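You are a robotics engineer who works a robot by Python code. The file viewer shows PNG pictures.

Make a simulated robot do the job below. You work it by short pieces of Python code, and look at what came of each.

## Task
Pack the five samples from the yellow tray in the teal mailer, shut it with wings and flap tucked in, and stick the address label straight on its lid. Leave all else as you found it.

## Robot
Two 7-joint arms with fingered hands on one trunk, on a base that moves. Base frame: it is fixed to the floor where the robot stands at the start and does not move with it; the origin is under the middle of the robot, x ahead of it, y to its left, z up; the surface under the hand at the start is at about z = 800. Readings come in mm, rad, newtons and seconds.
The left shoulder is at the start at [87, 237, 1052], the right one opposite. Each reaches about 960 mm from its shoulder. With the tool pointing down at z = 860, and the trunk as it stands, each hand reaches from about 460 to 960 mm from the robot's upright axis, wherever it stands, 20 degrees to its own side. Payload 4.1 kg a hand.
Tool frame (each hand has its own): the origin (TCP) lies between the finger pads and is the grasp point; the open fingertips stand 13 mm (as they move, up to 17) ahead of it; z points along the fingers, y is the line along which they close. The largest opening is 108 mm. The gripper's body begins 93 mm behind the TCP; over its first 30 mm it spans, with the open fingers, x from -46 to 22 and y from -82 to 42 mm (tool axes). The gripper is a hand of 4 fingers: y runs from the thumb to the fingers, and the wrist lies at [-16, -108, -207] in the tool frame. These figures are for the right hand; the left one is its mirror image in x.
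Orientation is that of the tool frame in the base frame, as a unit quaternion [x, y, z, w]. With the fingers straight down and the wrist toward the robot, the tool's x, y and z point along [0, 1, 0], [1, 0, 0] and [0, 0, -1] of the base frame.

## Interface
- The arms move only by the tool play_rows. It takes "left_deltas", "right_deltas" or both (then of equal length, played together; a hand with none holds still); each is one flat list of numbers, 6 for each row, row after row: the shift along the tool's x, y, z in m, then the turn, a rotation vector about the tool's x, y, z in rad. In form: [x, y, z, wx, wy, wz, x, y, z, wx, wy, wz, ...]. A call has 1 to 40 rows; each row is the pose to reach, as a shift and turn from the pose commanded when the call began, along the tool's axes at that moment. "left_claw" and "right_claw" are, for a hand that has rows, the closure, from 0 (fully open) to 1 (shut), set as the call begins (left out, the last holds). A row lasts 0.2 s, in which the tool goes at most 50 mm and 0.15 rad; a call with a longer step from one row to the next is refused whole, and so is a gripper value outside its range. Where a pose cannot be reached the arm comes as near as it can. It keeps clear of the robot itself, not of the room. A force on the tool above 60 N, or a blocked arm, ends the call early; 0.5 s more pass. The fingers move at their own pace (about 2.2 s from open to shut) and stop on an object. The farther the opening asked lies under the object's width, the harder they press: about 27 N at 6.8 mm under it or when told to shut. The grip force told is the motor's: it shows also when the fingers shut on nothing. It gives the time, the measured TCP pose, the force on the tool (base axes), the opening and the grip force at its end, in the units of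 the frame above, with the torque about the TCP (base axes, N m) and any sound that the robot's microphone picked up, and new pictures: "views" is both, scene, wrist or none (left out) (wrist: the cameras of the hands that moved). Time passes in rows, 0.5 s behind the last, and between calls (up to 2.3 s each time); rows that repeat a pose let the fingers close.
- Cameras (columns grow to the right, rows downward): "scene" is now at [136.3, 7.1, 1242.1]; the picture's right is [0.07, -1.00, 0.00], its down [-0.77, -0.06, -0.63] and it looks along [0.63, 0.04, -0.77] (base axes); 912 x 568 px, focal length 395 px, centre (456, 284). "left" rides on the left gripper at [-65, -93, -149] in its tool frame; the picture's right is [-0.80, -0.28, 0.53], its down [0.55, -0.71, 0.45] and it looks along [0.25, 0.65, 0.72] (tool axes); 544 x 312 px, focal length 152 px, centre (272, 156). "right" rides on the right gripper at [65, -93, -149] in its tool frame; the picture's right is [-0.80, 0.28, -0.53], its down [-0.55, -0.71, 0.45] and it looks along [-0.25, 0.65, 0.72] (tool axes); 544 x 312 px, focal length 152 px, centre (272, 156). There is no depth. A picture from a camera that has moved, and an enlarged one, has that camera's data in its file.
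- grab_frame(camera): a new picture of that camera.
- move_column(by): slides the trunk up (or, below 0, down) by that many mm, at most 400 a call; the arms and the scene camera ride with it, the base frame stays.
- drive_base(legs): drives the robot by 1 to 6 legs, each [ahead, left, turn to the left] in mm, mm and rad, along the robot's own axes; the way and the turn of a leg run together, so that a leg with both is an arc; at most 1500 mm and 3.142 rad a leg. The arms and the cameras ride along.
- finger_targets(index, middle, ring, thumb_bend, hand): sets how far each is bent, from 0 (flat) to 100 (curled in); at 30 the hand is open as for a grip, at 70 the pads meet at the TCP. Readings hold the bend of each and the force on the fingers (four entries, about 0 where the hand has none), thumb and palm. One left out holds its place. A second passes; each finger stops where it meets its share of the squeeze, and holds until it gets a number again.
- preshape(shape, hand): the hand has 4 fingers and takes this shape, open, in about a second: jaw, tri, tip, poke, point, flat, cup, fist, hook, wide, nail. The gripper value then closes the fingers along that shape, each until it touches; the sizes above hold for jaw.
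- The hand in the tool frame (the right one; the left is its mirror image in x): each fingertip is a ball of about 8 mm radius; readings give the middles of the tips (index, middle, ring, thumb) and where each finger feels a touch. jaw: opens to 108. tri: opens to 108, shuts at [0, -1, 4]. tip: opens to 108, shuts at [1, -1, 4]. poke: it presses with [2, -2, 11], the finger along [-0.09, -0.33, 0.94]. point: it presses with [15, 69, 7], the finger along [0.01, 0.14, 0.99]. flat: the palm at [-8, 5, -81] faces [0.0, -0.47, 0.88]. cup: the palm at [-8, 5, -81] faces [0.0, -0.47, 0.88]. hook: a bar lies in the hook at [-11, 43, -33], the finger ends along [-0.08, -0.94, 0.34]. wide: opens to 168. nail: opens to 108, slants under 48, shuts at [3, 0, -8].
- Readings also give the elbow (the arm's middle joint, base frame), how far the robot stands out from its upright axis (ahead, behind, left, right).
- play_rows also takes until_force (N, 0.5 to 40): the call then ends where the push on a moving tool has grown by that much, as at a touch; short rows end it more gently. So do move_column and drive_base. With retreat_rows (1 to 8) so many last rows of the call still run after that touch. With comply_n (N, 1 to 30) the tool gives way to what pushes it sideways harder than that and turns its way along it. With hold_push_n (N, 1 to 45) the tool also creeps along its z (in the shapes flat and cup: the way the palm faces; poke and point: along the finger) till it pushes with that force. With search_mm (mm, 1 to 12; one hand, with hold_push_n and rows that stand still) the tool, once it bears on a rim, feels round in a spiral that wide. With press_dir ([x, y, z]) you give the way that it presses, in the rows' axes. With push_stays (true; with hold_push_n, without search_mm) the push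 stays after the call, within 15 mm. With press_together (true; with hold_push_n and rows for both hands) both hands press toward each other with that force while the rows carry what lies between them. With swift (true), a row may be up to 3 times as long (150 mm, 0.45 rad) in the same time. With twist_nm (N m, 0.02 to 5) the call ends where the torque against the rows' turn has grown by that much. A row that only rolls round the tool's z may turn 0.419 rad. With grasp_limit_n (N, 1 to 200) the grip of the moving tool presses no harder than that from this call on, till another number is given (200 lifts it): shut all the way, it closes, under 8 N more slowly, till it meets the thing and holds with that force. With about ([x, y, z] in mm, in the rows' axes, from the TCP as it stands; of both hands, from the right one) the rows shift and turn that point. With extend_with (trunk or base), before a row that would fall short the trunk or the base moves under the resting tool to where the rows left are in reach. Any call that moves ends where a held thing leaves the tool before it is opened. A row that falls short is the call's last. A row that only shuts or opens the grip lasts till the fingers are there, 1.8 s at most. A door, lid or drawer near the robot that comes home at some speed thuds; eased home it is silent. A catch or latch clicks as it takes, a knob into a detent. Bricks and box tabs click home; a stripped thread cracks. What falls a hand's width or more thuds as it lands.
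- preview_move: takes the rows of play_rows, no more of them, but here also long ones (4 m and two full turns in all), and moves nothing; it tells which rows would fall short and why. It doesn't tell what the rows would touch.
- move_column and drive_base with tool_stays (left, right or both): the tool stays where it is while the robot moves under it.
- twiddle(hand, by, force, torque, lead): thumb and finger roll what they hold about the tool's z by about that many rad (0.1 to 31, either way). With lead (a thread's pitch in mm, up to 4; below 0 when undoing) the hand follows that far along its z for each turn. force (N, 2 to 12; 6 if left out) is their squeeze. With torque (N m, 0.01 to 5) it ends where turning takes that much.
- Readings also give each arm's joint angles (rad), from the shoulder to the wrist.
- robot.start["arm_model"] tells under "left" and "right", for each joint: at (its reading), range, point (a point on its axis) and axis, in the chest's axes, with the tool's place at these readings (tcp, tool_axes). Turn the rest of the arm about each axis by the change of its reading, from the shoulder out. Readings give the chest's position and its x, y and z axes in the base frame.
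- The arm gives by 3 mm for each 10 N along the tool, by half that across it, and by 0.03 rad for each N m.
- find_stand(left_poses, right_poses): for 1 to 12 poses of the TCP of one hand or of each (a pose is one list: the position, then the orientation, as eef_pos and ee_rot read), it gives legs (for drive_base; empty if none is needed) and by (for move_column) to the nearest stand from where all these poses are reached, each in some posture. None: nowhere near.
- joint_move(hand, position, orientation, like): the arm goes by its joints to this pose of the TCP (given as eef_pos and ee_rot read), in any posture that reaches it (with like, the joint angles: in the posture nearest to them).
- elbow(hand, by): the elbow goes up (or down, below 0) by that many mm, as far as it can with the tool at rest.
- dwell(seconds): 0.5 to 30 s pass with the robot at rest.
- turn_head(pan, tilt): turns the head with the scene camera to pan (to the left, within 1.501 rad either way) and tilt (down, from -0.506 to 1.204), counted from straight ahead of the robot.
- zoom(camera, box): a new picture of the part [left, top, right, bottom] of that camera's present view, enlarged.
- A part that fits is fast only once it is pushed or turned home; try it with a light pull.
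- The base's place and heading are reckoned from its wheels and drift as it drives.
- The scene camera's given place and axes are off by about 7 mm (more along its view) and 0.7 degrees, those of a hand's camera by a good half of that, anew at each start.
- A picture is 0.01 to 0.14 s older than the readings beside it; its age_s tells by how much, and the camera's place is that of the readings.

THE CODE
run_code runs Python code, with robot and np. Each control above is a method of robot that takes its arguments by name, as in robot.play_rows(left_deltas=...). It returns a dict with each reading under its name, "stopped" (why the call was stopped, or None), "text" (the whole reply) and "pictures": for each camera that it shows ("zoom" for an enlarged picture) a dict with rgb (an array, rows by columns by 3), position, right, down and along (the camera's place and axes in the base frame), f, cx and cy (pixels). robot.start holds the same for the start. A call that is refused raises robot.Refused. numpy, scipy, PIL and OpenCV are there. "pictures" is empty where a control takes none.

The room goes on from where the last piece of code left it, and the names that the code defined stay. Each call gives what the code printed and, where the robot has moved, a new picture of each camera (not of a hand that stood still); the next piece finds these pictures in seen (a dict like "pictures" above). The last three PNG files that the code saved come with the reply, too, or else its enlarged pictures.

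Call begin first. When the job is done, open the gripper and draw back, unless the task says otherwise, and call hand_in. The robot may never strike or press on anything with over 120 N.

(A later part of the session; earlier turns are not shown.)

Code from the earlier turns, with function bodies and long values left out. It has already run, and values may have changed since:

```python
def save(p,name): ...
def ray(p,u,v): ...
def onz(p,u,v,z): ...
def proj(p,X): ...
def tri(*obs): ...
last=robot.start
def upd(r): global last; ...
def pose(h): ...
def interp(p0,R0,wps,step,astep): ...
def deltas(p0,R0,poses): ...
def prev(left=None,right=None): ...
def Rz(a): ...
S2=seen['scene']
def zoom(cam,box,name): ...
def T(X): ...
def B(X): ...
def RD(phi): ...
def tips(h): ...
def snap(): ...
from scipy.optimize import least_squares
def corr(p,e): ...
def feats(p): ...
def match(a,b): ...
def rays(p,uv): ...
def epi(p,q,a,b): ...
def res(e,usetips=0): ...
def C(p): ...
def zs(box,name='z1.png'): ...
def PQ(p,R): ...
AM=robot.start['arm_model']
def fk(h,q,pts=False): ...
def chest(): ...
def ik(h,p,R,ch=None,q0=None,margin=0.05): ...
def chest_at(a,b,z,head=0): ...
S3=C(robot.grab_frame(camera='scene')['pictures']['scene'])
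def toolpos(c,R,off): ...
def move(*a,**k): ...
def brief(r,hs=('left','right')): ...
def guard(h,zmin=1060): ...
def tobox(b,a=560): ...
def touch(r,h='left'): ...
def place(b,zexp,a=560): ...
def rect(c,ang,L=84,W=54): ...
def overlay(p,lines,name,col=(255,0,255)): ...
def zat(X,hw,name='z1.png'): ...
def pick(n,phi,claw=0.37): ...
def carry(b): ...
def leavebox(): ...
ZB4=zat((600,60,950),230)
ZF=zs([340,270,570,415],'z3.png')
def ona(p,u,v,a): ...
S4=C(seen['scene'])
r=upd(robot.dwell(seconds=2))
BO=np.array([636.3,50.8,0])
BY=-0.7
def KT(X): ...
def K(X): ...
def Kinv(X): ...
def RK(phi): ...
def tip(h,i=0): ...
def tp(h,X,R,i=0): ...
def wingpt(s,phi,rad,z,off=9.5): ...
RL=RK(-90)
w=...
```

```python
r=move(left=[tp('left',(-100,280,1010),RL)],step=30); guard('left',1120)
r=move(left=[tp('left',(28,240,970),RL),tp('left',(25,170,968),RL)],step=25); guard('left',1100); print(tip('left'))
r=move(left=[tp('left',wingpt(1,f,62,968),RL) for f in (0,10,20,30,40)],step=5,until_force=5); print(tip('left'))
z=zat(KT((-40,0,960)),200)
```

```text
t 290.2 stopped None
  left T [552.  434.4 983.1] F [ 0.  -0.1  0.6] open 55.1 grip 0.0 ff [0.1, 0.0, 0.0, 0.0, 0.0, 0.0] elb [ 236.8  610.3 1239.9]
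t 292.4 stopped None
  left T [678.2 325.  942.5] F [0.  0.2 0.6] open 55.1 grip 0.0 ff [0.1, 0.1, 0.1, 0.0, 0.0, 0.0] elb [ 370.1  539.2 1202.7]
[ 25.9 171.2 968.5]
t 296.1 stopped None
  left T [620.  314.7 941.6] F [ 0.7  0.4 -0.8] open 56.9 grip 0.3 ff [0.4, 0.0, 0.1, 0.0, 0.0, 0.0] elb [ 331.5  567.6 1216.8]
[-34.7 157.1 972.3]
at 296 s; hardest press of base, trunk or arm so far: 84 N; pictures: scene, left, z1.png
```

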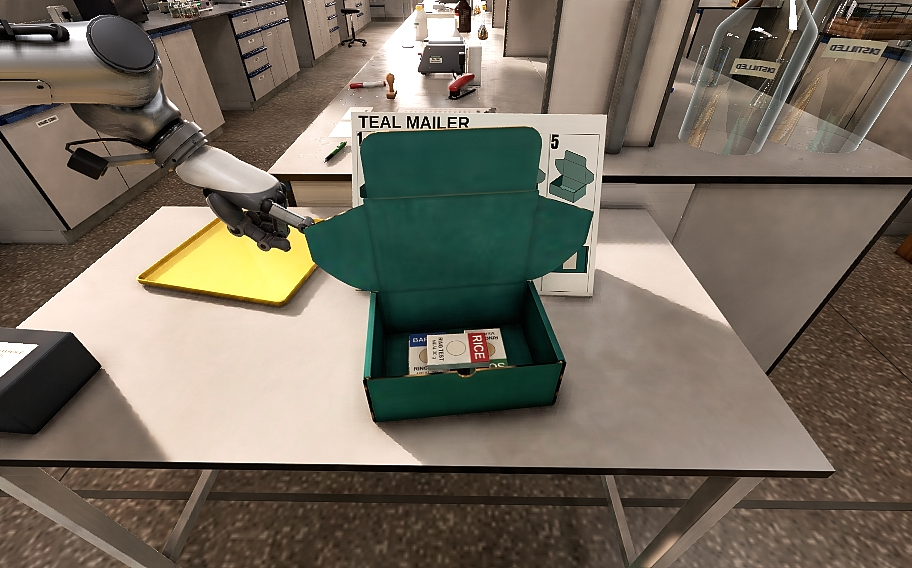

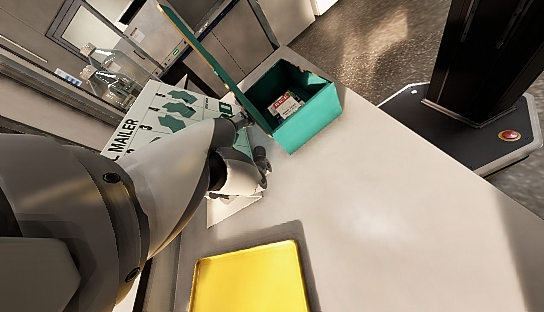

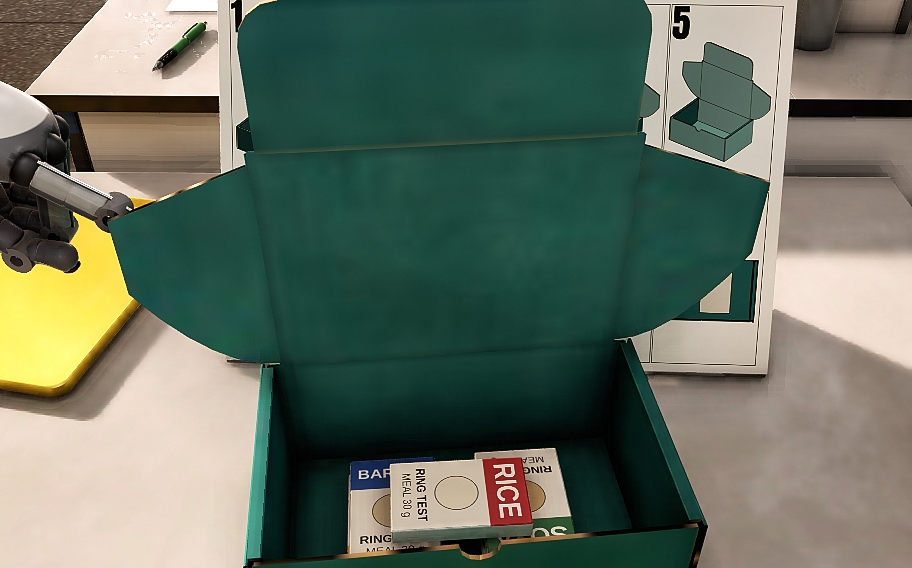

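```python
r=move(left=[tp('left',(10,170,970),RL)],step=8)
HZ=888.0
def lidpt(al,u,y,n=0):
    a=np.radians(al); return np.array([-u*np.cos(a)+n*np.sin(a),y,HZ+u*np.sin(a)+n*np.cos(a)])   # n>0: outside
def wing(al,s,ph,u,rad,off=0):
    f=np.radians(ph); return lidpt(al,u,s*(107.3+rad*np.cos(f)+off*np.sin(f)),-rad*np.sin(f)+off*np.cos(f))
def flap(al,be,d,y,off=0):
    b=np.radians(be); return lidpt(al,150.5+d*np.cos(b)+off*np.sin(b),y,-d*np.sin(b)+off*np.cos(b))
def mpts(al,pl,pr,be):
    return dict(bFL=(-156,119.5,800),bFR=(-156,-119.5,800),tFL=(-154,121,886),tFR=(-154,-121,886),tBL=(0.5,120.5,886),tBR=(0.5,-120.5,886),
      nL=(-154,11,888),nR=(-154,-11,888),
      lidL=lidpt(al,150.5,107.3),lidR=lidpt(al,150.5,-107.3),wLtip=wing(al,1,pl,115.5,80),wLlow=wing(al,1,pl,66,80),wRtip=wing(al,-1,pr,115.5,80),wRlow=wing(al,-1,pr,66,80),
      fL=flap(al,be,80,82),fR=flap(al,be,80,-82),fL0=flap(al,be,58,103.5),fR0=flap(al,be,58,-103.5))
ST=np.array([636.3,50.8,-0.7,90,0,0,0.])
def m2t(st,X): return Rz(np.radians(st[2])).apply(np.array(X,float))+[st[0],st[1],0]
def wire(st):
    al,pl,pr,be=st[3:]; m=mpts(*st[3:])
    L=[[m['tBL'],m['tFL'],m['bFL'],m['bFR'],m['tFR'],m['tBR']],[m['tFL'],m['tFR']],[lidpt(al,0,107.3),m['lidL'],m['lidR'],lidpt(al,0,-107.3)],
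       [flap(al,be,0,103.5),m['fL0'],m['fL'],m['fR'],m['fR0'],flap(al,be,0,-103.5)]]
    for s,ph in ((1,pl),(-1,pr)): L.append([wing(al,s,ph,u,rad) for u,rad in ((143,0),(115.5,80),(66,80),(28,52),(11,29),(3,12),(2,0))])
    return [[m2t(st,x) for x in l] for l in L]
def fit(obs,free=None,name='z1.png'):
    global ST,BO,BY
    if not isinstance(obs,list): obs=[obs]
    s0=ST.copy()
    def f(st):
        m=mpts(*st[3:]); o=[]
        for p,d in obs:
            for k,uv in d.items(): o+=list((proj(p,B(m2t(st,m[k])))-uv)*550/p['f'])
        return np.concatenate([o,0.01*(st-s0)])
    s=least_squares(f,s0); ST=s.x; BO=np.array([ST[0],ST[1],0]); BY=ST[2]
    print('state a,b,yaw,lid,wL,wR,flap',ST,'res',s.fun[:-7])
    if name: overlay(obs[0][0],wire(ST),name)
def view(name='z1.png',hw=250,c=(-70,0,940)): return zat(KT(c),hw,name)
V=view()
```

```text
t 298.1 stopped None
  left T [667.4 326.7 939.3] F [ 0.1 -1.2  0.1] open 53.8 grip 0.0 ff [0.1, 0.0, 0.0, 0.0, 0.1, 0.0] elb [ 360.8  547.6 1199.9]
at 298 s; hardest press of base, trunk or arm so far: 84 N; pictures: scene, left, z1.png
```

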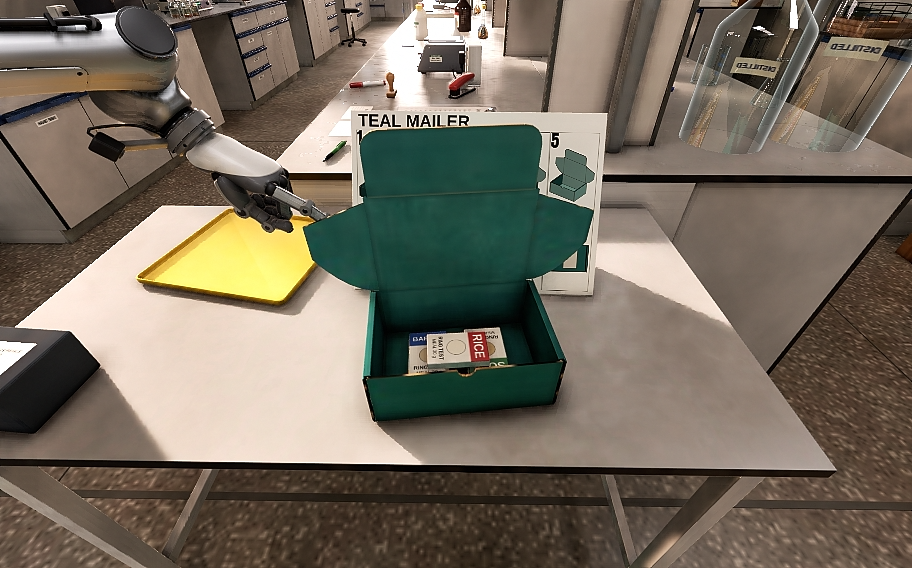

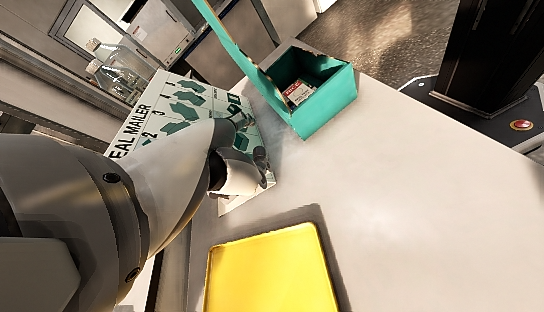

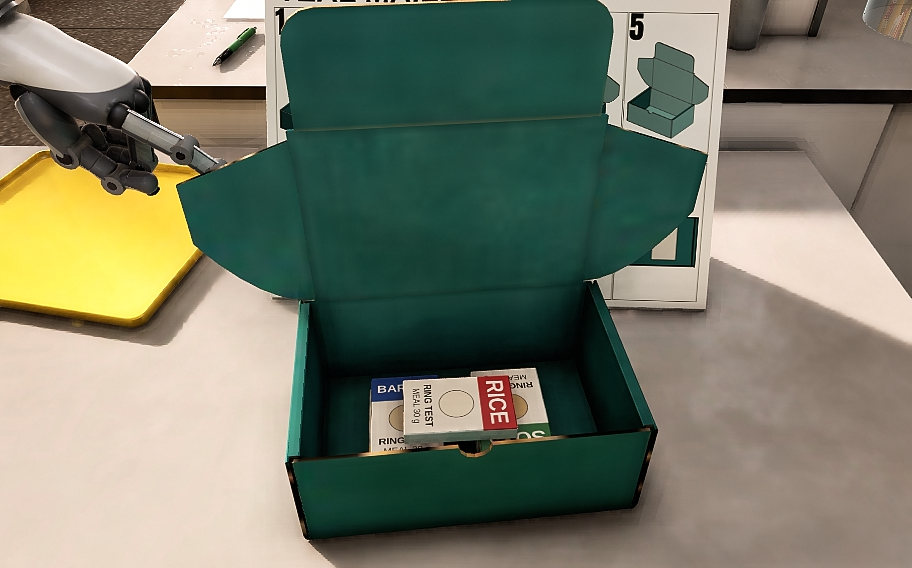

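```python
fit((V,dict(bFL=(307,539),bFR=(635,506),tFL=(286,461),tFR=(657,428),tBL=(300,302),tBR=(596,282),lidL=(286,130),lidR=(608,114),wLtip=(176,185),wLlow=(193,243),wRtip=(707,153),wRlow=(695,212))))
```

```text
state a,b,yaw,lid,wL,wR,flap [622.1  56.5   6.3  88.5   2.1   1.8   0. ] res [-0.6 -0.3  0.2  0.1 -0.1  0.2  0.1  0.   0.1  0.6 -0.1 -0.2  1.5  0.3 -1.4  0.   0.   0.   0.3  0.   1.1  1.  -1.2 -0.9]
at 298 s; hardest press of base, trunk or arm so far: 84 N; pictures: z1.png
```

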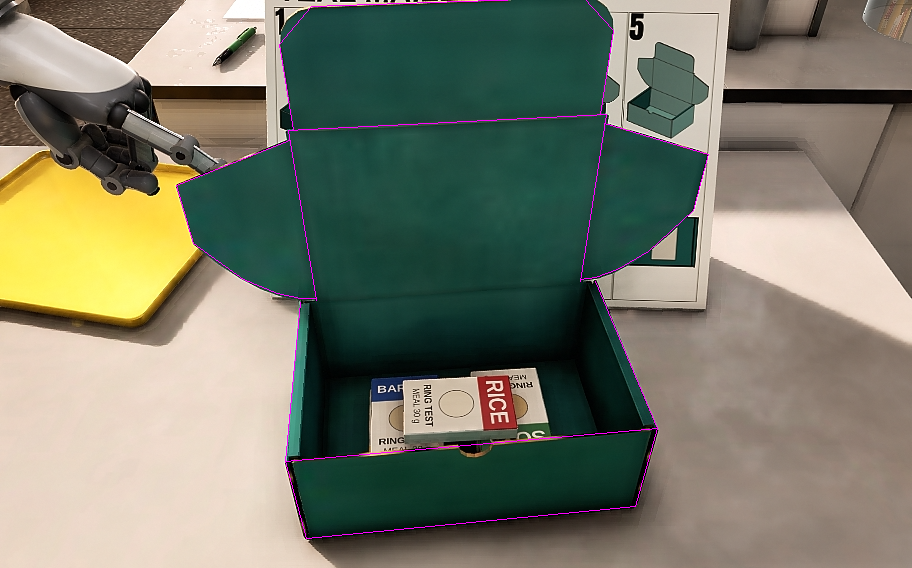

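```python
r=upd(robot.preshape(shape='jaw',hand='right'))
c,A=chest()
for nm,X,R in [('front',(-153,20,868),RK(0)),('side',(-90,-116.5,868),RK(90))]:
    up=np.array(X)+[0,0,110]
    prev(right=[(K((-200,-250,1080)),RK(40)),(K(up),R),(K(X),R)])
    q,e=ik('right',K(X),R); print(nm,q,e,T(A@fk('right',q,True)[2][3]+c))
```

```text
every row is in reach
right fingertips at the last pose, as now bent (base frame): [[523.0, -108.0, 865.0], [518.0, -127.0, 865.0], [510.0, -143.0, 868.0], [400.0, -95.0, 867.0]]
front [ 1.8  0.7 -1.4  2.2 -2.   1.5 -1.3] 0.04744035756054693 [ 472.2 -262.  1185.3]
right hand would fall short: row 2, 3 (row 2: joint 6, 7 at its end (1 is at the shoulder); short by 174.0 mm and 0.768 rad; another posture of the arm reaches the last pose; with extend_with the robot looks for a place from which the rows are in reach)
right fingertips at the last pose, as now bent (base frame): [[496.0, -188.0, 865.0], [514.0, -193.0, 865.0], [531.0, -200.0, 868.0], [482.0, -311.0, 867.0]]
side [ 2.3  0.8 -2.5  1.9 -2.8 -0.6 -1.8] 1.1399910309786585 [ 381.6 -264.  1335.7]
at 299 s; hardest press of base, trunk or arm so far: 84 N; pictures: scene, right
```

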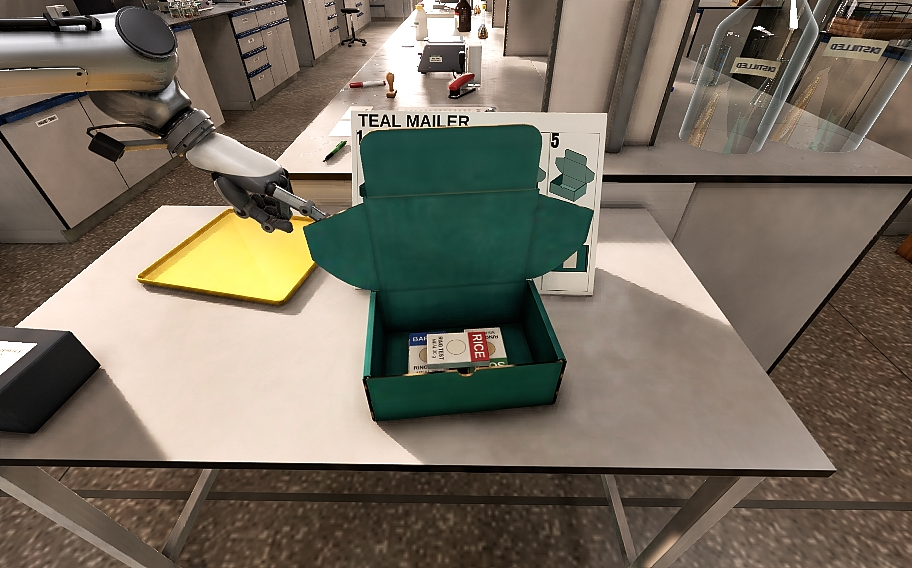

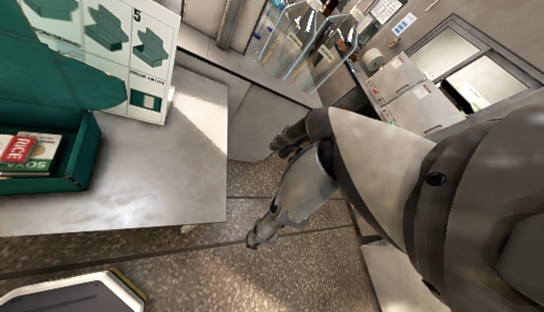

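```python
RR=RK(0)
w=[(K((-190,-200,1060)),RR),(K((-153,20,960)),RR)]
prev(right=w)
r=move(right=w,step=30,right_claw=0.68); guard('right'); print(r['right_fingertips'])
r=move(right=[(K((-153,20,915)),RR)],step=12); guard('right')
r=move(right=[(K((-153,20,868)),RR)],step=5,until_force=3); print(Kinv(pose('right')[0]))
```

```text
every row is in reach
right fingertips at the last pose, as now bent (base frame): [[523.0, -108.0, 957.0], [517.0, -127.0, 957.0], [510.0, -144.0, 960.0], [400.0, -95.0, 959.0]]
t 303.6 stopped None
  right T [468.9  63.3 960.4] F [-0.4 -0.7  0.1] open 36.6 grip 0.1 ff [0.0, 0.1, 0.0, 0.0, 0.0, 0.0] elb [ 458.1 -279.4 1214.2]
[[9.2, 25.3, 4.1], [-9.7, 24.7, 4.4], [-28.2, 26.3, 0.4], [-2.2, -25.0, 3.5]]
t 305.0 stopped None
  right T [467.   58.1 915.8] F [ 0.3  0.  -0.3] open 36.6 grip 0.0 ff [0.0, 0.1, 0.1, 0.1, 0.0, 0.1] elb [ 466.6 -277.5 1188.5]
t 307.5 stopped None
  right T [467.2  59.2 866.8] F [-0.2  0.2 -0.1] open 36.6 grip 0.1 ff [0.0, 0.0, 0.1, 0.0, 0.1, 0.0] elb [ 477.8 -268.4 1156.2]
[-153.7   19.7  866.8]
at 307 s; hardest press of base, trunk or arm so far: 84 N; pictures: scene, right
```

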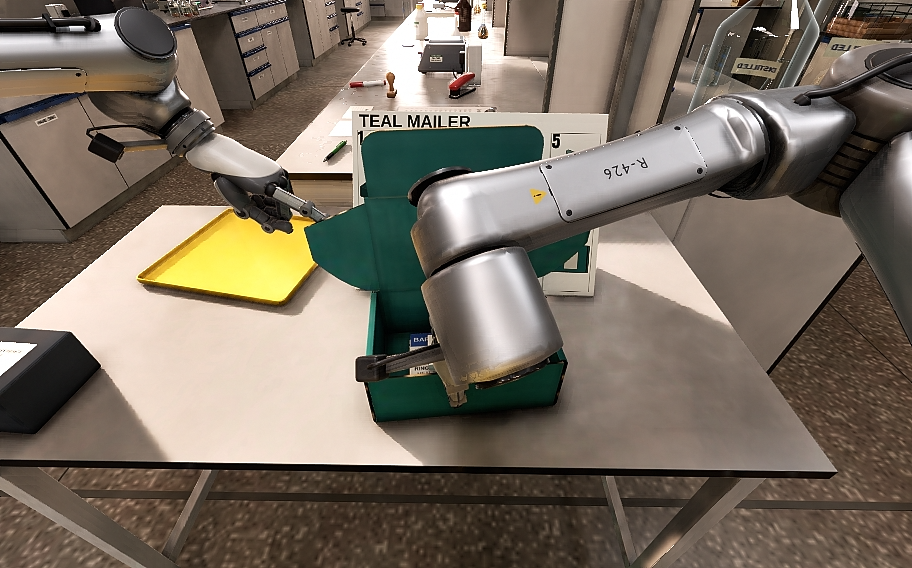

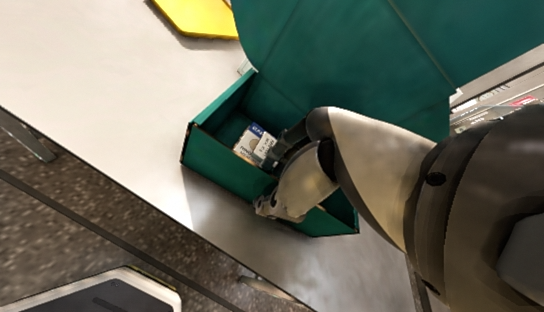

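```python
r=move(right=[(None,None)],hold=6,right_claw=1.0,grasp_limit_n=20); touch(r,'right')
r=move(right=[(None,None)],hold=8,hold_push_n=7,push_stays=True); touch(r,'right')
RL=RK(-90)
r=move(left=[tp('left',wing(88.5,1,0,72,60,20),RL)],step=8); print(tip('left'))
r=move(left=[tp('left',wing(88.5,1,f,72,60,9.5),RL) for f in (0,10,20,30,45)],step=5,until_force=8); print(tip('left')); brief(r,['right'])
V=view(hw=200,c=(-40,60,960)); overlay(V,wire(ST),'z1.png')
```

```text
t 311.5 stopped None
  right T [467.6  58.3 867.6] F [ 2.  -0.6 -0.3] open 0.0 grip 20.1 ff [12.6, 6.0, 2.4, 0.0, 20.2, 0.1] elb [ 477.8 -268.4 1156.2]
   ['right_touch: [[10.5, -0.2, 3.1], [-8.7, -2.3, 3.5], [-25.3, -3.8, 0.0], [-0.3, -4.1, 3.6]]'] 0.0 [12.6, 6.0, 2.4, 0.0, 20.2, 0.1]
t 313.8 stopped None
  right T [467.6  58.3 867.1] F [ 0.1 -0.4  7.9] open 0.0 grip 20.0 ff [13.1, 6.2, 2.4, 0.0, 22.0, 0.0] elb [ 480.8 -268.3 1157.1]
   ['right_touch: [[10.3, 0.2, 3.5], [-9.2, -2.0, 3.7], [-25.9, -4.4, 0.1], [-0.7, -3.6, 2.4]]'] 0.0 [13.1, 6.2, 2.4, 0.0, 22.0, 0.0]
t 316.3 stopped None
  left T [624. 330. 935.] F [-0.3 -1.1  0.5] open 55.9 grip 0.2 ff [0.5, 0.1, 0.0, 0.0, 0.1, 0.0] elb [ 319.7  573.9 1217.6]
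[ 19.  166.9 962.6]
t 320.0 stopped None
  left T [568.7 312.1 929.4] F [0.6 1.8 0.4] open 55.0 grip 1.1 ff [1.7, 0.0, 0.1, 0.0, 0.1, 0.0] elb [ 286.1  594.4 1222.9]
[-37.4 155.4 956.3]
t 320.0 stopped None
  right T [467.7  58.8 867.2] F [-0.  -1.1  7.3] open 0.0 grip 20.1 ff [11.9, 5.6, 2.8, 0.1, 20.5, 0.0] elb [ 479.9 -268.1 1157.5]
at 320 s; hardest press of base, trunk or arm so far: 84 N; pictures: scene, right, left, z1.png
```

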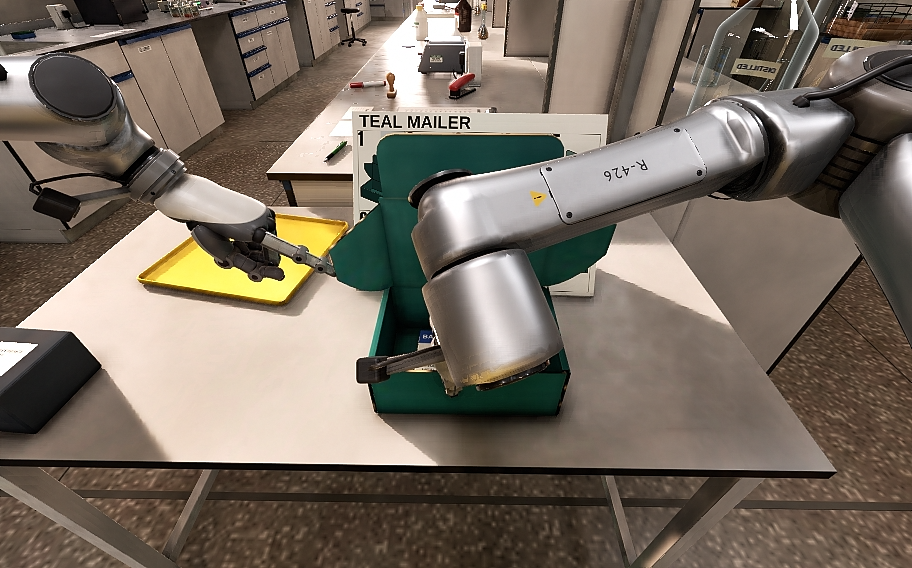

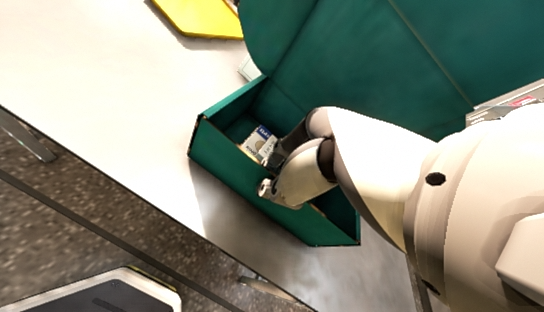

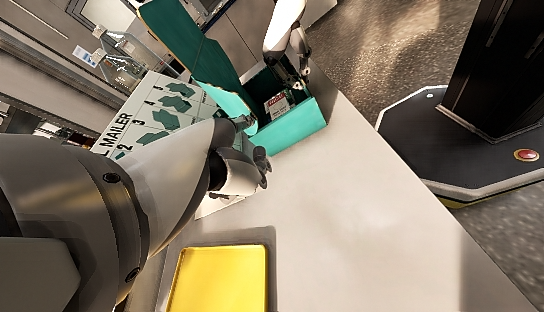

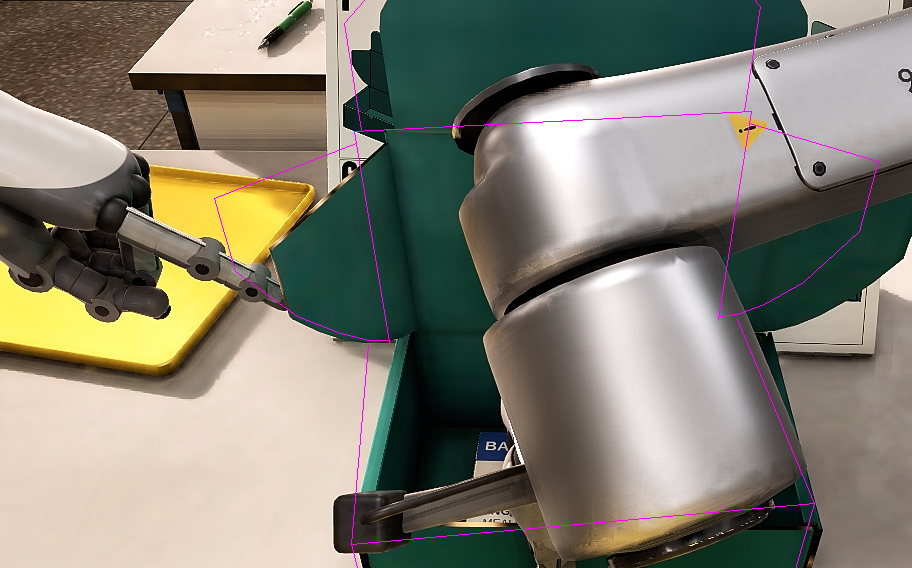

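```python
S=C(seen['scene'])
fit([(V,dict(tBL=(398,339),lidL=(386,130),wLtip=(270,249),wLlow=(288,311),tFR=(822,527),tBR=(773,334))),(S,dict(bFL=(376,413),bFR=(558,416),wRtip=(616,225)))])
print(tip('left'),wing(ST[3],1,ST[4],70,70,9.5))
```

```text
state a,b,yaw,lid,wL,wR,flap [620.5  38.5  -0.4  85.3  43.4   3.2   0. ] res [ 0.4 -3.6  0.8 -0.3 -1.2 -1.8  0.2  2.9  0.7  0.9 -1.5  0.7 -0.4  1.3 -0.1 -1.2  1.  -0.4]
[-53.8 168.  956.3] [-46.8 164.7 954.4]
at 320 s; hardest press of base, trunk or arm so far: 84 N; pictures: z1.png
```

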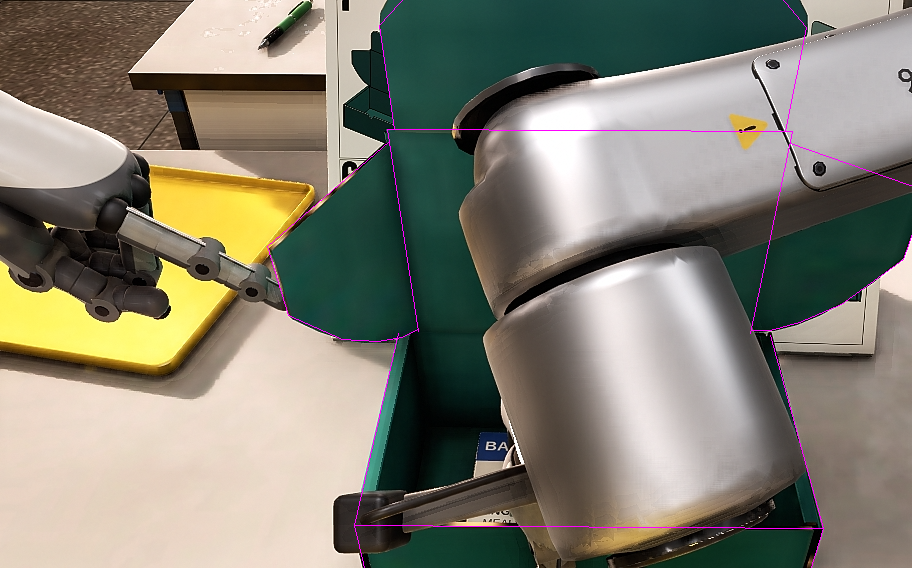

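```python
RL=RK(-90)
r=move(left=[tp('left',wing(86,1,43,78,62,10),RL)],step=4,until_force=8); print(tip('left'))
r=move(left=[tp('left',wing(al,1,f,82,62,9.5),RL) for al,f in ((86,55),(86,70),(87,85),(88,100),(89,110))],step=5,until_force=8); print(tip('left')); brief(r,['right'])
s=ST.copy(); s[3]=89; s[4]=110
V=view(hw=150,c=(-40,60,960)); overlay(V,wire(s),'z1.png')
```

```text
t 322.1 stopped None
  left T [594.8 303.9 936.5] F [1.2 1.3 0.2] open 56.1 grip 0.8 ff [1.8, 0.0, 0.0, 0.0, 0.0, 0.0] elb [ 322.3  576.1 1217.5]
[-43.7 161.1 964.8]
t 326.2 stopped None
  left T [573.5 237.9 942.1] F [-1.6  0.8  0.2] open 50.8 grip 0.4 ff [1.4, 0.0, 0.0, 0.1, 0.1, 0.0] elb [ 333.4  558.8 1235.1]
[-62.1  99.7 964.6]
t 326.2 stopped None
  right T [468.2  59.3 866.4] F [ 0.8 -0.4  6.4] open 0.0 grip 20.1 ff [12.1, 6.0, 2.9, 0.1, 20.3, 0.0] elb [ 479.  -266.5 1154. ]
at 326 s; hardest press of base, trunk or arm so far: 84 N; pictures: scene, left, z1.png
```

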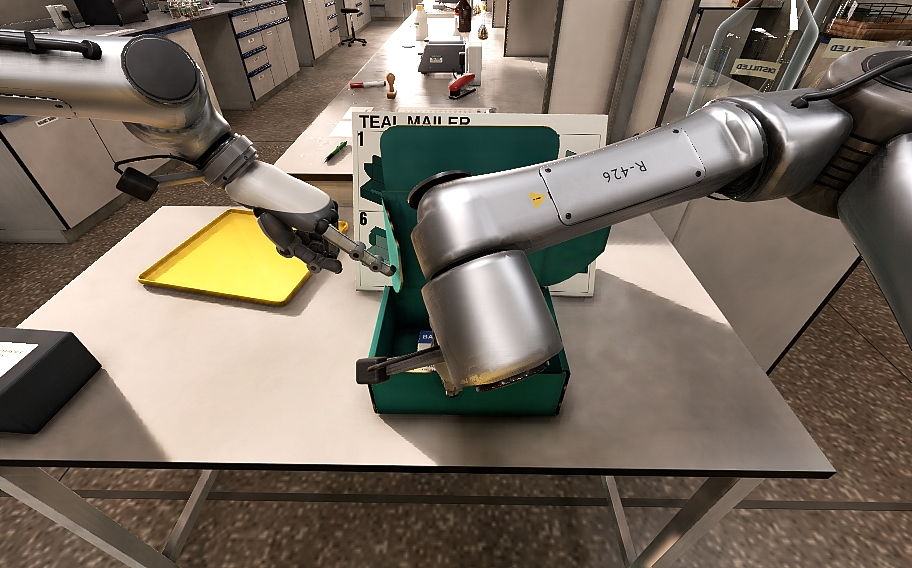

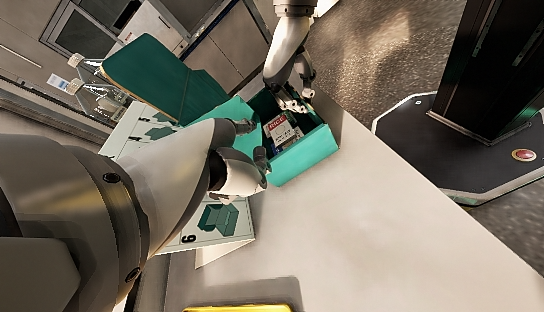

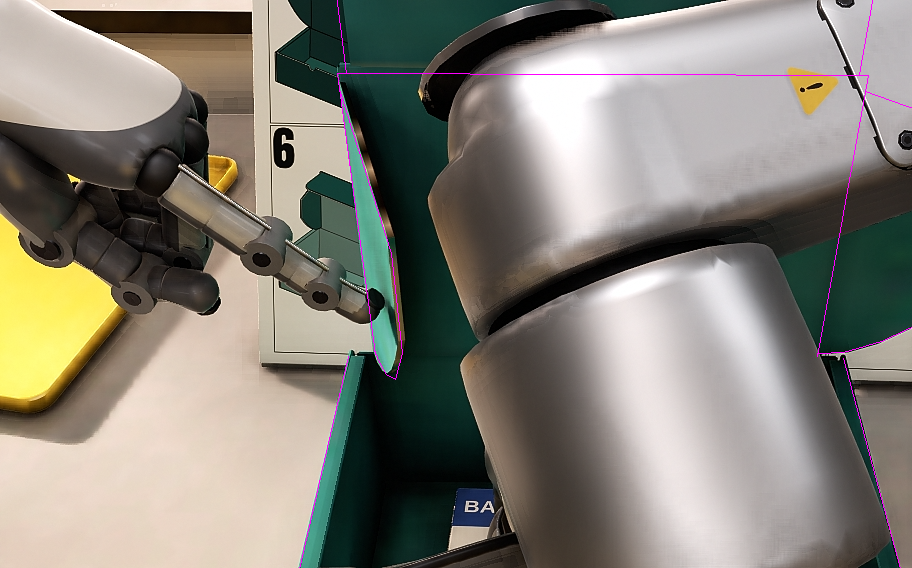

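```python
r=move(left=[tp('left',wing(89,1,f,82,62,9.5),RL) for f in (90,70,50,35)],step=8); print(tip('left')); touch(r)
r=upd(robot.dwell(seconds=2))
V=view(hw=150,c=(-40,60,960))
LL=[]
for f in (50,60,70,80,90):
    LL.append([KT(wing(89,1,f,u,80)) for u in (115.5,66)])
overlay(V,LL,'z1.png')
```

```text
t 329.2 stopped None
  left T [605.5 302.5 945.7] F [-0.5  0.8 -0.3] open 56.2 grip 0.1 ff [0.1, 0.1, 0.0, 0.1, 0.0, 0.0] elb [ 323.8  572.9 1219.5]
[-30.1 158.3 975.2]
   [] 56.2 [0.1, 0.1, 0.0, 0.1, 0.0, 0.0]
at 331 s; hardest press of base, trunk or arm so far: 84 N; pictures: scene, left, z1.png
```

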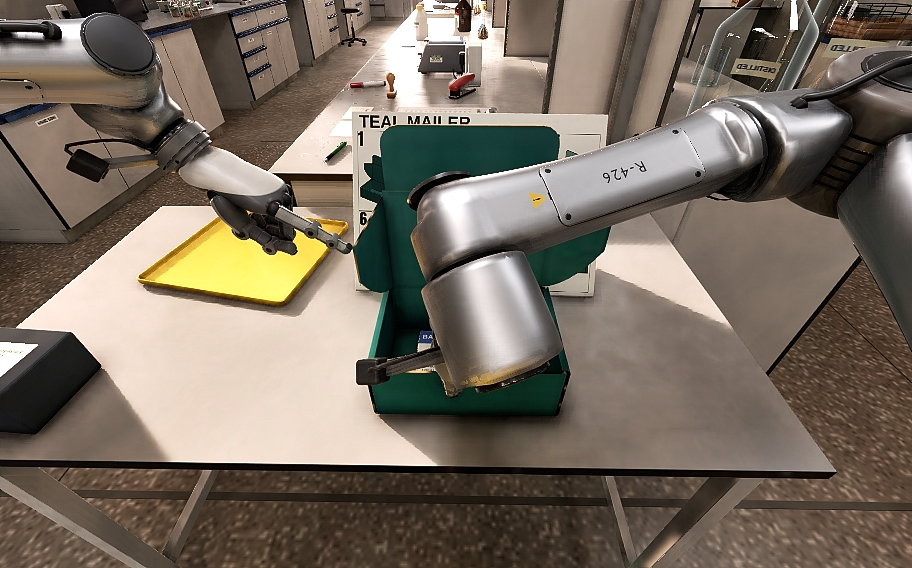

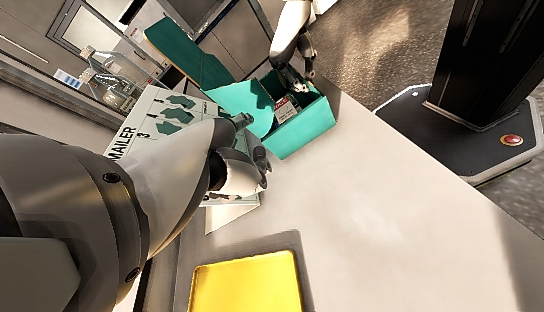

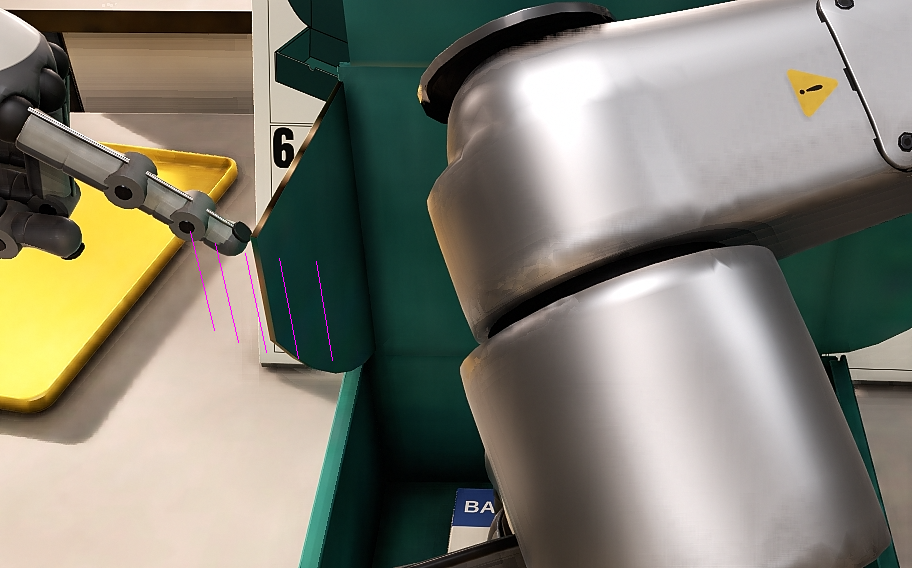

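```python
r=move(left=[tp('left',wing(91,1,f,82,62,9.5),RL) for f in (50,70,90,105,115,125)],step=6,until_force=8); print(tip('left')); touch(r)
s=ST.copy(); s[3]=92; s[4]=125
V=view(hw=150,c=(-40,60,960)); overlay(V,wire(s),'z2.png')
r=move(left=[tp('left',wing(91,1,f,82,62,9.5),RL) for f in (110,90,70,50)],step=8); print(tip('left')); touch(r)
r=upd(robot.dwell(seconds=2))
V=view(hw=150,c=(-40,60,960))
overlay(V,[[KT(wing(92,1,f,u,80)) for u in (115.5,66)] for f in (70,80,90,100)],'z1.png')
```

```text
t 335.4 stopped None
  left T [581.  222.8 942.4] F [-2.3  1.9 -1. ] open 55.9 grip 0.6 ff [2.0, 0.0, 0.0, 0.1, 0.1, 0.0] elb [ 342.9  546.4 1240.9]
[-53.   77.6 971.8]
   ['left_touch: [[-7.8, 114.6, -27.9], -, -, -]'] 55.9 [2.0, 0.0, 0.0, 0.1, 0.1, 0.0]
t 338.4 stopped None
  left T [594.9 300.8 940.5] F [0.3 1.1 0.2] open 54.4 grip 0.1 ff [0.0, 0.0, 0.0, 0.0, 0.0, 0.1] elb [ 318.9  574.2 1218.7]
[-40.7 158.  967.5]
   [] 54.4 [0.0, 0.0, 0.0, 0.0, 0.0, 0.1]
at 340 s; hardest press of base, trunk or arm so far: 84 N; pictures: scene, left, z2.png, z1.png
```

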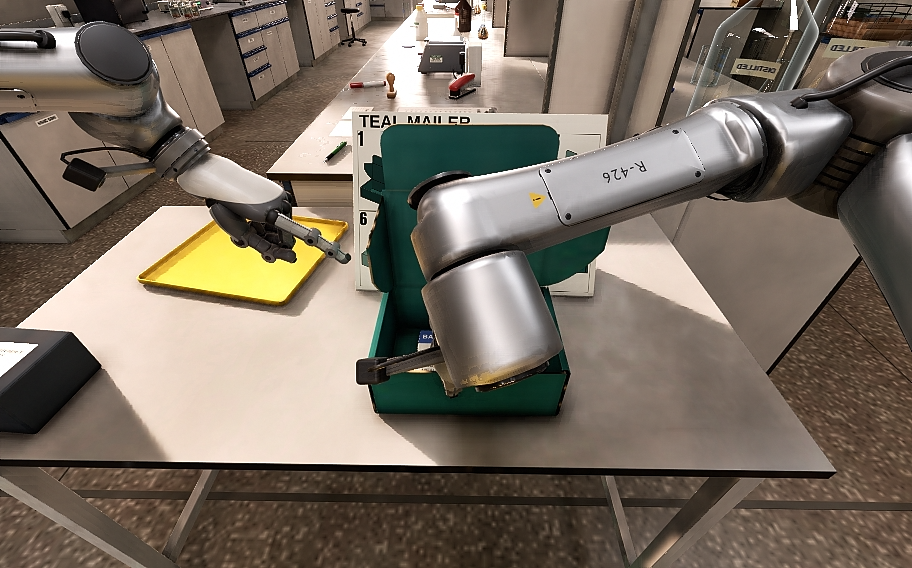

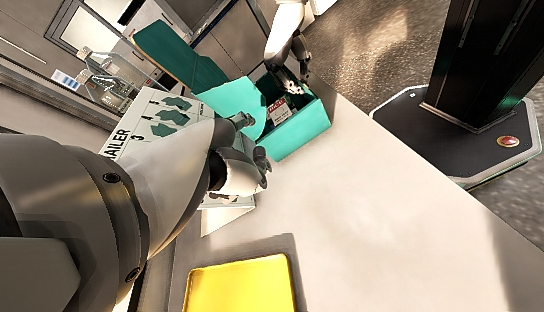

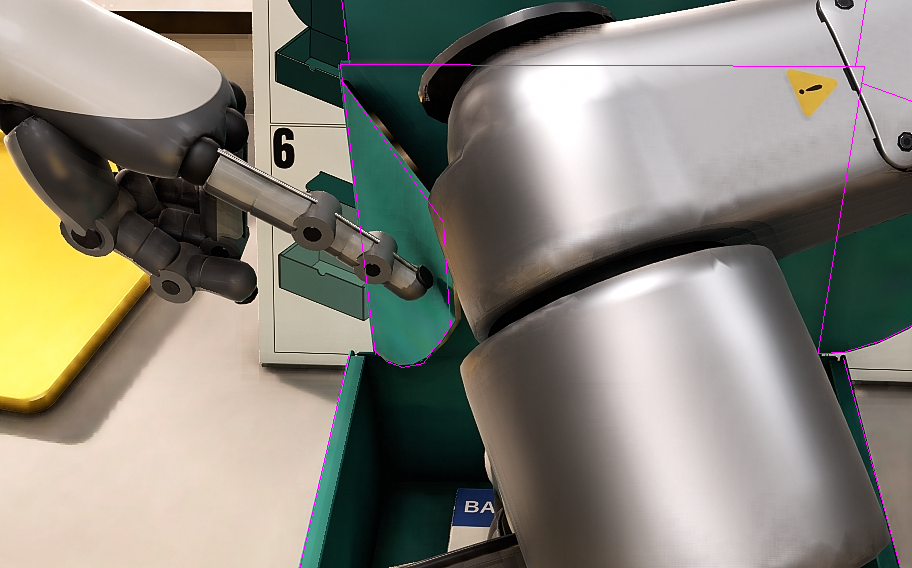

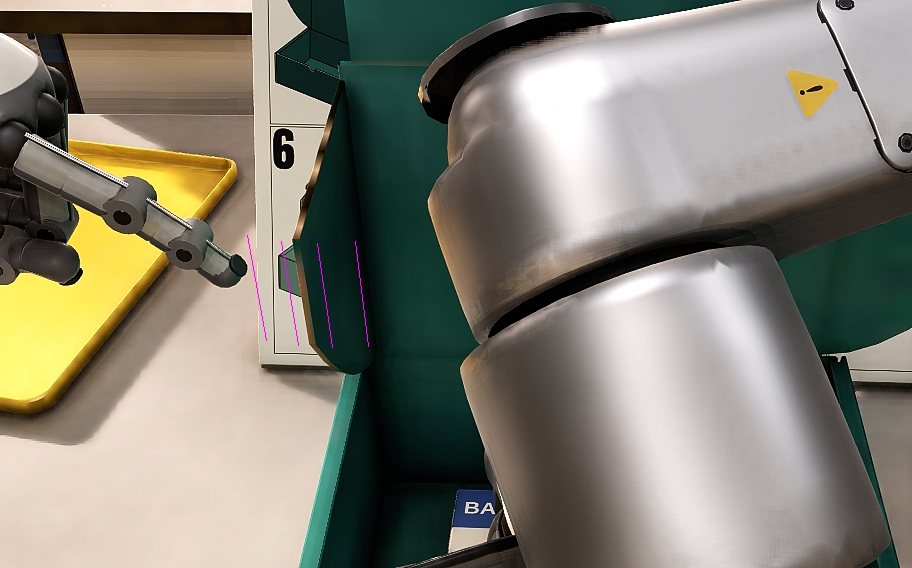

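```python
r=move(left=[tp('left',(-60,260,1000),RL)],step=25)
p0,R=pose('right')
r=move(right=[(p0+[0,0,1],R)],hold=5,right_claw=0.68)
r=move(right=[(p0+[0,0,95],R)],step=12)
r=move(right=[(K((-190,-230,1020)),RK(20))],step=30); guard('right')
r=upd(robot.preshape(shape='point',hand='right')); r=upd(robot.finger_targets(index=0,hand='right'))
r=upd(robot.preshape(shape='jaw',hand='left'))
r=upd(robot.dwell(seconds=4)); print(r['right_fingertips'],r['right_joint angles'])
def multi_ik(h,p,R,n=30,seed=0):
    rng=np.random.default_rng(seed); rg=np.array(AM[h]['range']); c,A=chest(); out=[]
    for i in range(n):
        q0=np.array([1.7,1.2,-1.5,1.6,0,0,0])+np.r_[rng.normal(0,0.25,4),rng.uniform(-2.8,2.8),rng.uniform(-1.8,1.8),rng.uniform(-2.9,2.9)]
        q,e=ik(h,p,R,q0=q0)
        if e<2: out.append((min(np.min(q-rg[:,0]),np.min(rg[:,1]-q)),q,T(A@fk(h,q,True)[2][3]+c)))
    out.sort(key=lambda x:-x[0]); return out
for phi in (90,70):
    p,R=tp('right',wing(90,-1,45,80,62,9.5),RK(phi))
    for m,q,e in multi_ik('right',p,R)[:8]: print(phi,round(m,2),q,e)
V=view()
```

```text
t 341.9 stopped None
  left T [574.4 403.4 971.7] F [0.1 0.  0.1] open 54.4 grip 0.1 ff [0.0, 0.1, 0.0, 0.0, 0.1, 0.0] elb [ 261.9  610.5 1215.9]
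t 343.6 stopped None
  right T [467.   58.5 863. ] F [0.6 0.  0.5] open 36.2 grip 0.0 ff [0.0, 0.0, 0.0, 0.1, 0.1, 0.0] elb [ 482.4 -269.  1156.1]
t 345.8 stopped None
  right T [465.9  59.4 961.4] F [ 0.4 -0.1  0.2] open 36.6 grip 0.0 ff [0.0, 0.0, 0.0, 0.0, 0.1, 0.0] elb [ 455.1 -282.4 1214.8]
t 348.2 stopped None
  right T [ 432.5 -189.4 1021. ] F [ 0.8 -0.4 -0.3] open 36.6 grip 0.1 ff [0.0, 0.1, 0.0, 0.0, 0.0, 0.0] elb [ 181.9 -534.6 1195.1]
[[12.7, 105.0, -26.6], [-11.2, -8.5, -55.4], [-27.0, -10.9, -68.2], [10.7, 36.2, -28.8]] [1.546, 1.77, -0.99, 2.344, -1.401, 1.203, -2.429]
90 0.86 [ 1.6  1.4 -1.7  1.6 -0.6  1.1  1.8] [ 316.1 -491.3 1168.4]
90 0.84 [ 1.6  1.4 -1.7  1.6 -0.6  1.1  1.8] [ 315.6 -490.  1173.1]
90 0.78 [ 1.4  1.4 -1.4  1.6 -0.8  1.2  1.9] [ 320.1 -498.  1135.1]
90 0.75 [ 1.4  1.4 -1.3  1.5 -0.8  1.3  1.9] [ 321.8 -499.3 1123.5]
90 0.71 [ 1.3  1.4 -1.2  1.5 -0.9  1.3  2. ] [ 324.5 -500.3 1106.9]
90 0.65 [ 1.1  1.3 -0.8  1.9  2.1 -1.4 -0.7] [ 320.1 -505.5 1085.5]
90 0.63 [ 1.1  1.3 -0.7  1.9  2.1 -1.4 -0.7] [ 321.8 -505.  1076.4]
90 0.62 [ 1.2  1.3 -1.   1.5 -1.   1.4  2. ] [ 330.8 -499.2 1075.4]
70 0.7 [ 1.5  1.6 -1.5  1.8 -0.9  1.   2.3] [ 263.7 -522.5 1157. ]
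70 0.7 [ 1.5  1.6 -1.5  1.8 -0.9  0.9  2.3] [ 263.2 -521.7 1160.9]
70 0.69 [ 1.6  1.6 -1.7  1.8 -0.8  0.9  2.2] [ 261.5 -518.1 1175.3]
70 0.68 [ 1.7  1.6 -1.8  1.8 -0.8  0.9  2.2] [ 260.1 -513.9 1189.3]
70 0.66 [ 1.3  1.5 -1.2  1.8 -0.9  1.   2.3] [ 267.5 -526.8 1132.5]
70 0.63 [ 1.2  1.5 -1.1  1.8 -1.   1.1  2.4] [ 270.1 -528.3 1117.8]
70 0.54 [ 1.9  1.6 -2.   1.8 -0.7  0.8  2.1] [ 258.6 -507.  1208.6]
70 0.39 [ 2.1  1.6 -2.   2.1  2.3 -0.8 -0.6] [ 250.2 -498.  1236. ]
at 357 s; hardest press of base, trunk or arm so far: 84 N; pictures: scene, right, left, z1.png
```

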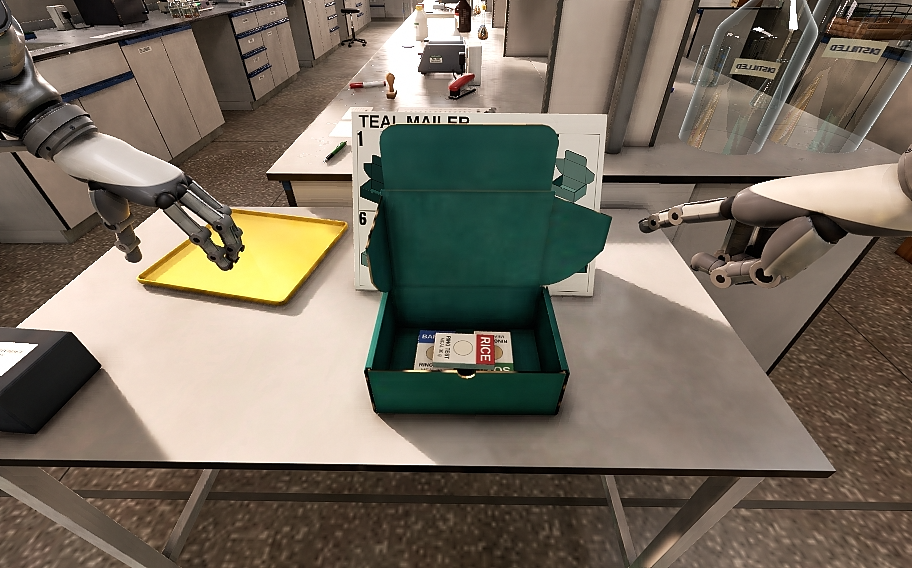

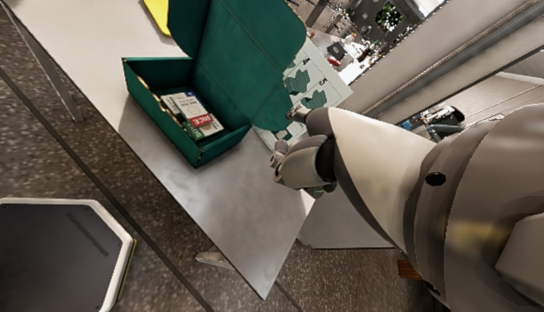

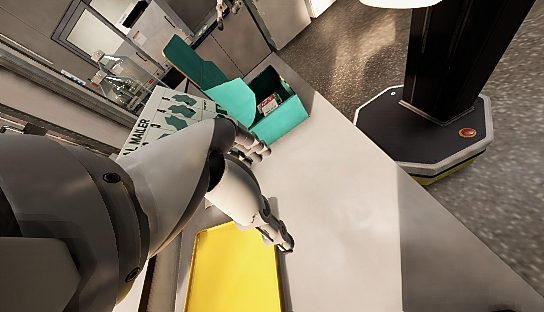

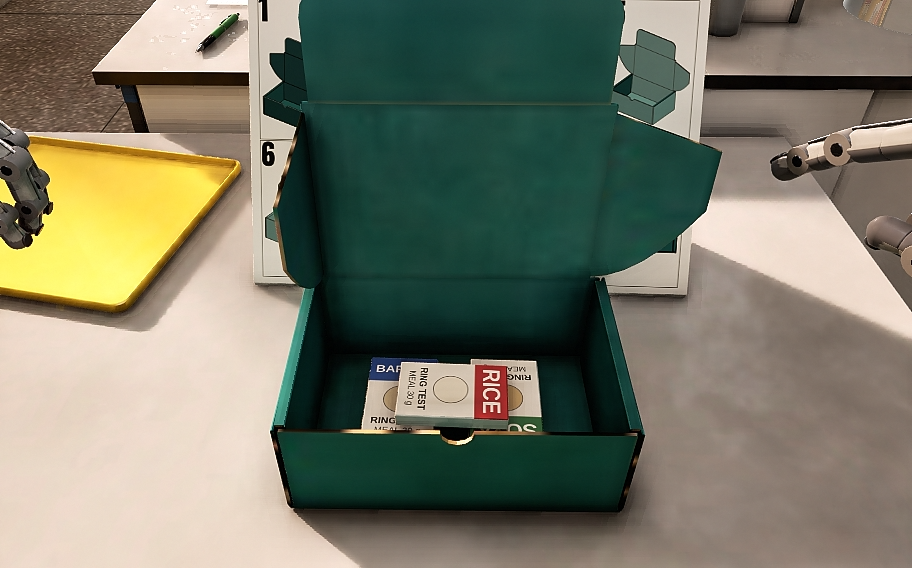

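```python
fit((V,dict(bFL=(291,507),bFR=(621,511),tFL=(271,431),tFR=(644,434),tBL=(304,290),tBR=(605,279),lidL=(300,102),lidR=(617,104),wLtip=(274,208),wLlow=(284,272),wRtip=(721,152),wRlow=(707,210))),name=None)
r=move(right=[(B((420,-480,1120)),RD(30))],step=35); guard('right')
p=B((480,-480,1120)); R=RD(70)
sol=[s for s in multi_ik('right',p,R,40) if s[1][5]<0]
for m,q,e in sol[:6]: print(round(m,2),q,e)
```

```text
state a,b,yaw,lid,wL,wR,flap [619.9  38.9  -0.3  92.5  83.8   1.7   0. ] res [-0.6  2.5  0.7  0.4  0.   1.5  1.1  0.2  1.9 -8.2 -1.3  0.8  0.8  0.9 -1.5 -0.2 -0.1  0.3  0.1 -0.2  0.1 -0.3 -1.2  0.7]
t 360.4 stopped None
  right T [ 425.8 -353.7 1077.5] F [-0.4 -0.3 -0.2] open 54.2 grip 0.0 ff [0.0, 0.0, 0.1, 0.0, 0.1, 0.0] elb [ 232.4 -544.4  995. ]
  # right hand out of reach, approached as far as the arm can: row 6 (row 6: joint 6, 7 at its end (1 is at the shoulder); short by 31.0 mm and 0.017 rad)
elbow raised [ 232.4 -544.4  995. ]
0.33 [ 2.2  1.9 -1.7  1.5  2.5 -1.7 -0.9] [ 141.9 -538.6 1206.9]
0.33 [ 2.   1.9 -1.5  1.5  2.5 -1.7 -0.9] [ 143.2 -539.9 1203. ]
0.32 [ 1.9  1.9 -1.5  1.5  2.5 -1.7 -0.9] [ 143.3 -540.  1202.8]
0.32 [ 1.9  1.9 -1.4  1.5  2.5 -1.7 -0.9] [ 143.8 -540.4 1201.4]
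0.32 [ 1.8  1.9 -1.3  1.5  2.5 -1.7 -0.9] [ 144.2 -540.7 1200.2]
0.32 [ 1.8  1.9 -1.3  1.5  2.5 -1.7 -0.9] [ 144.5 -541.  1199.3]
at 361 s; hardest press of base, trunk or arm so far: 84 N; pictures: scene, right
```

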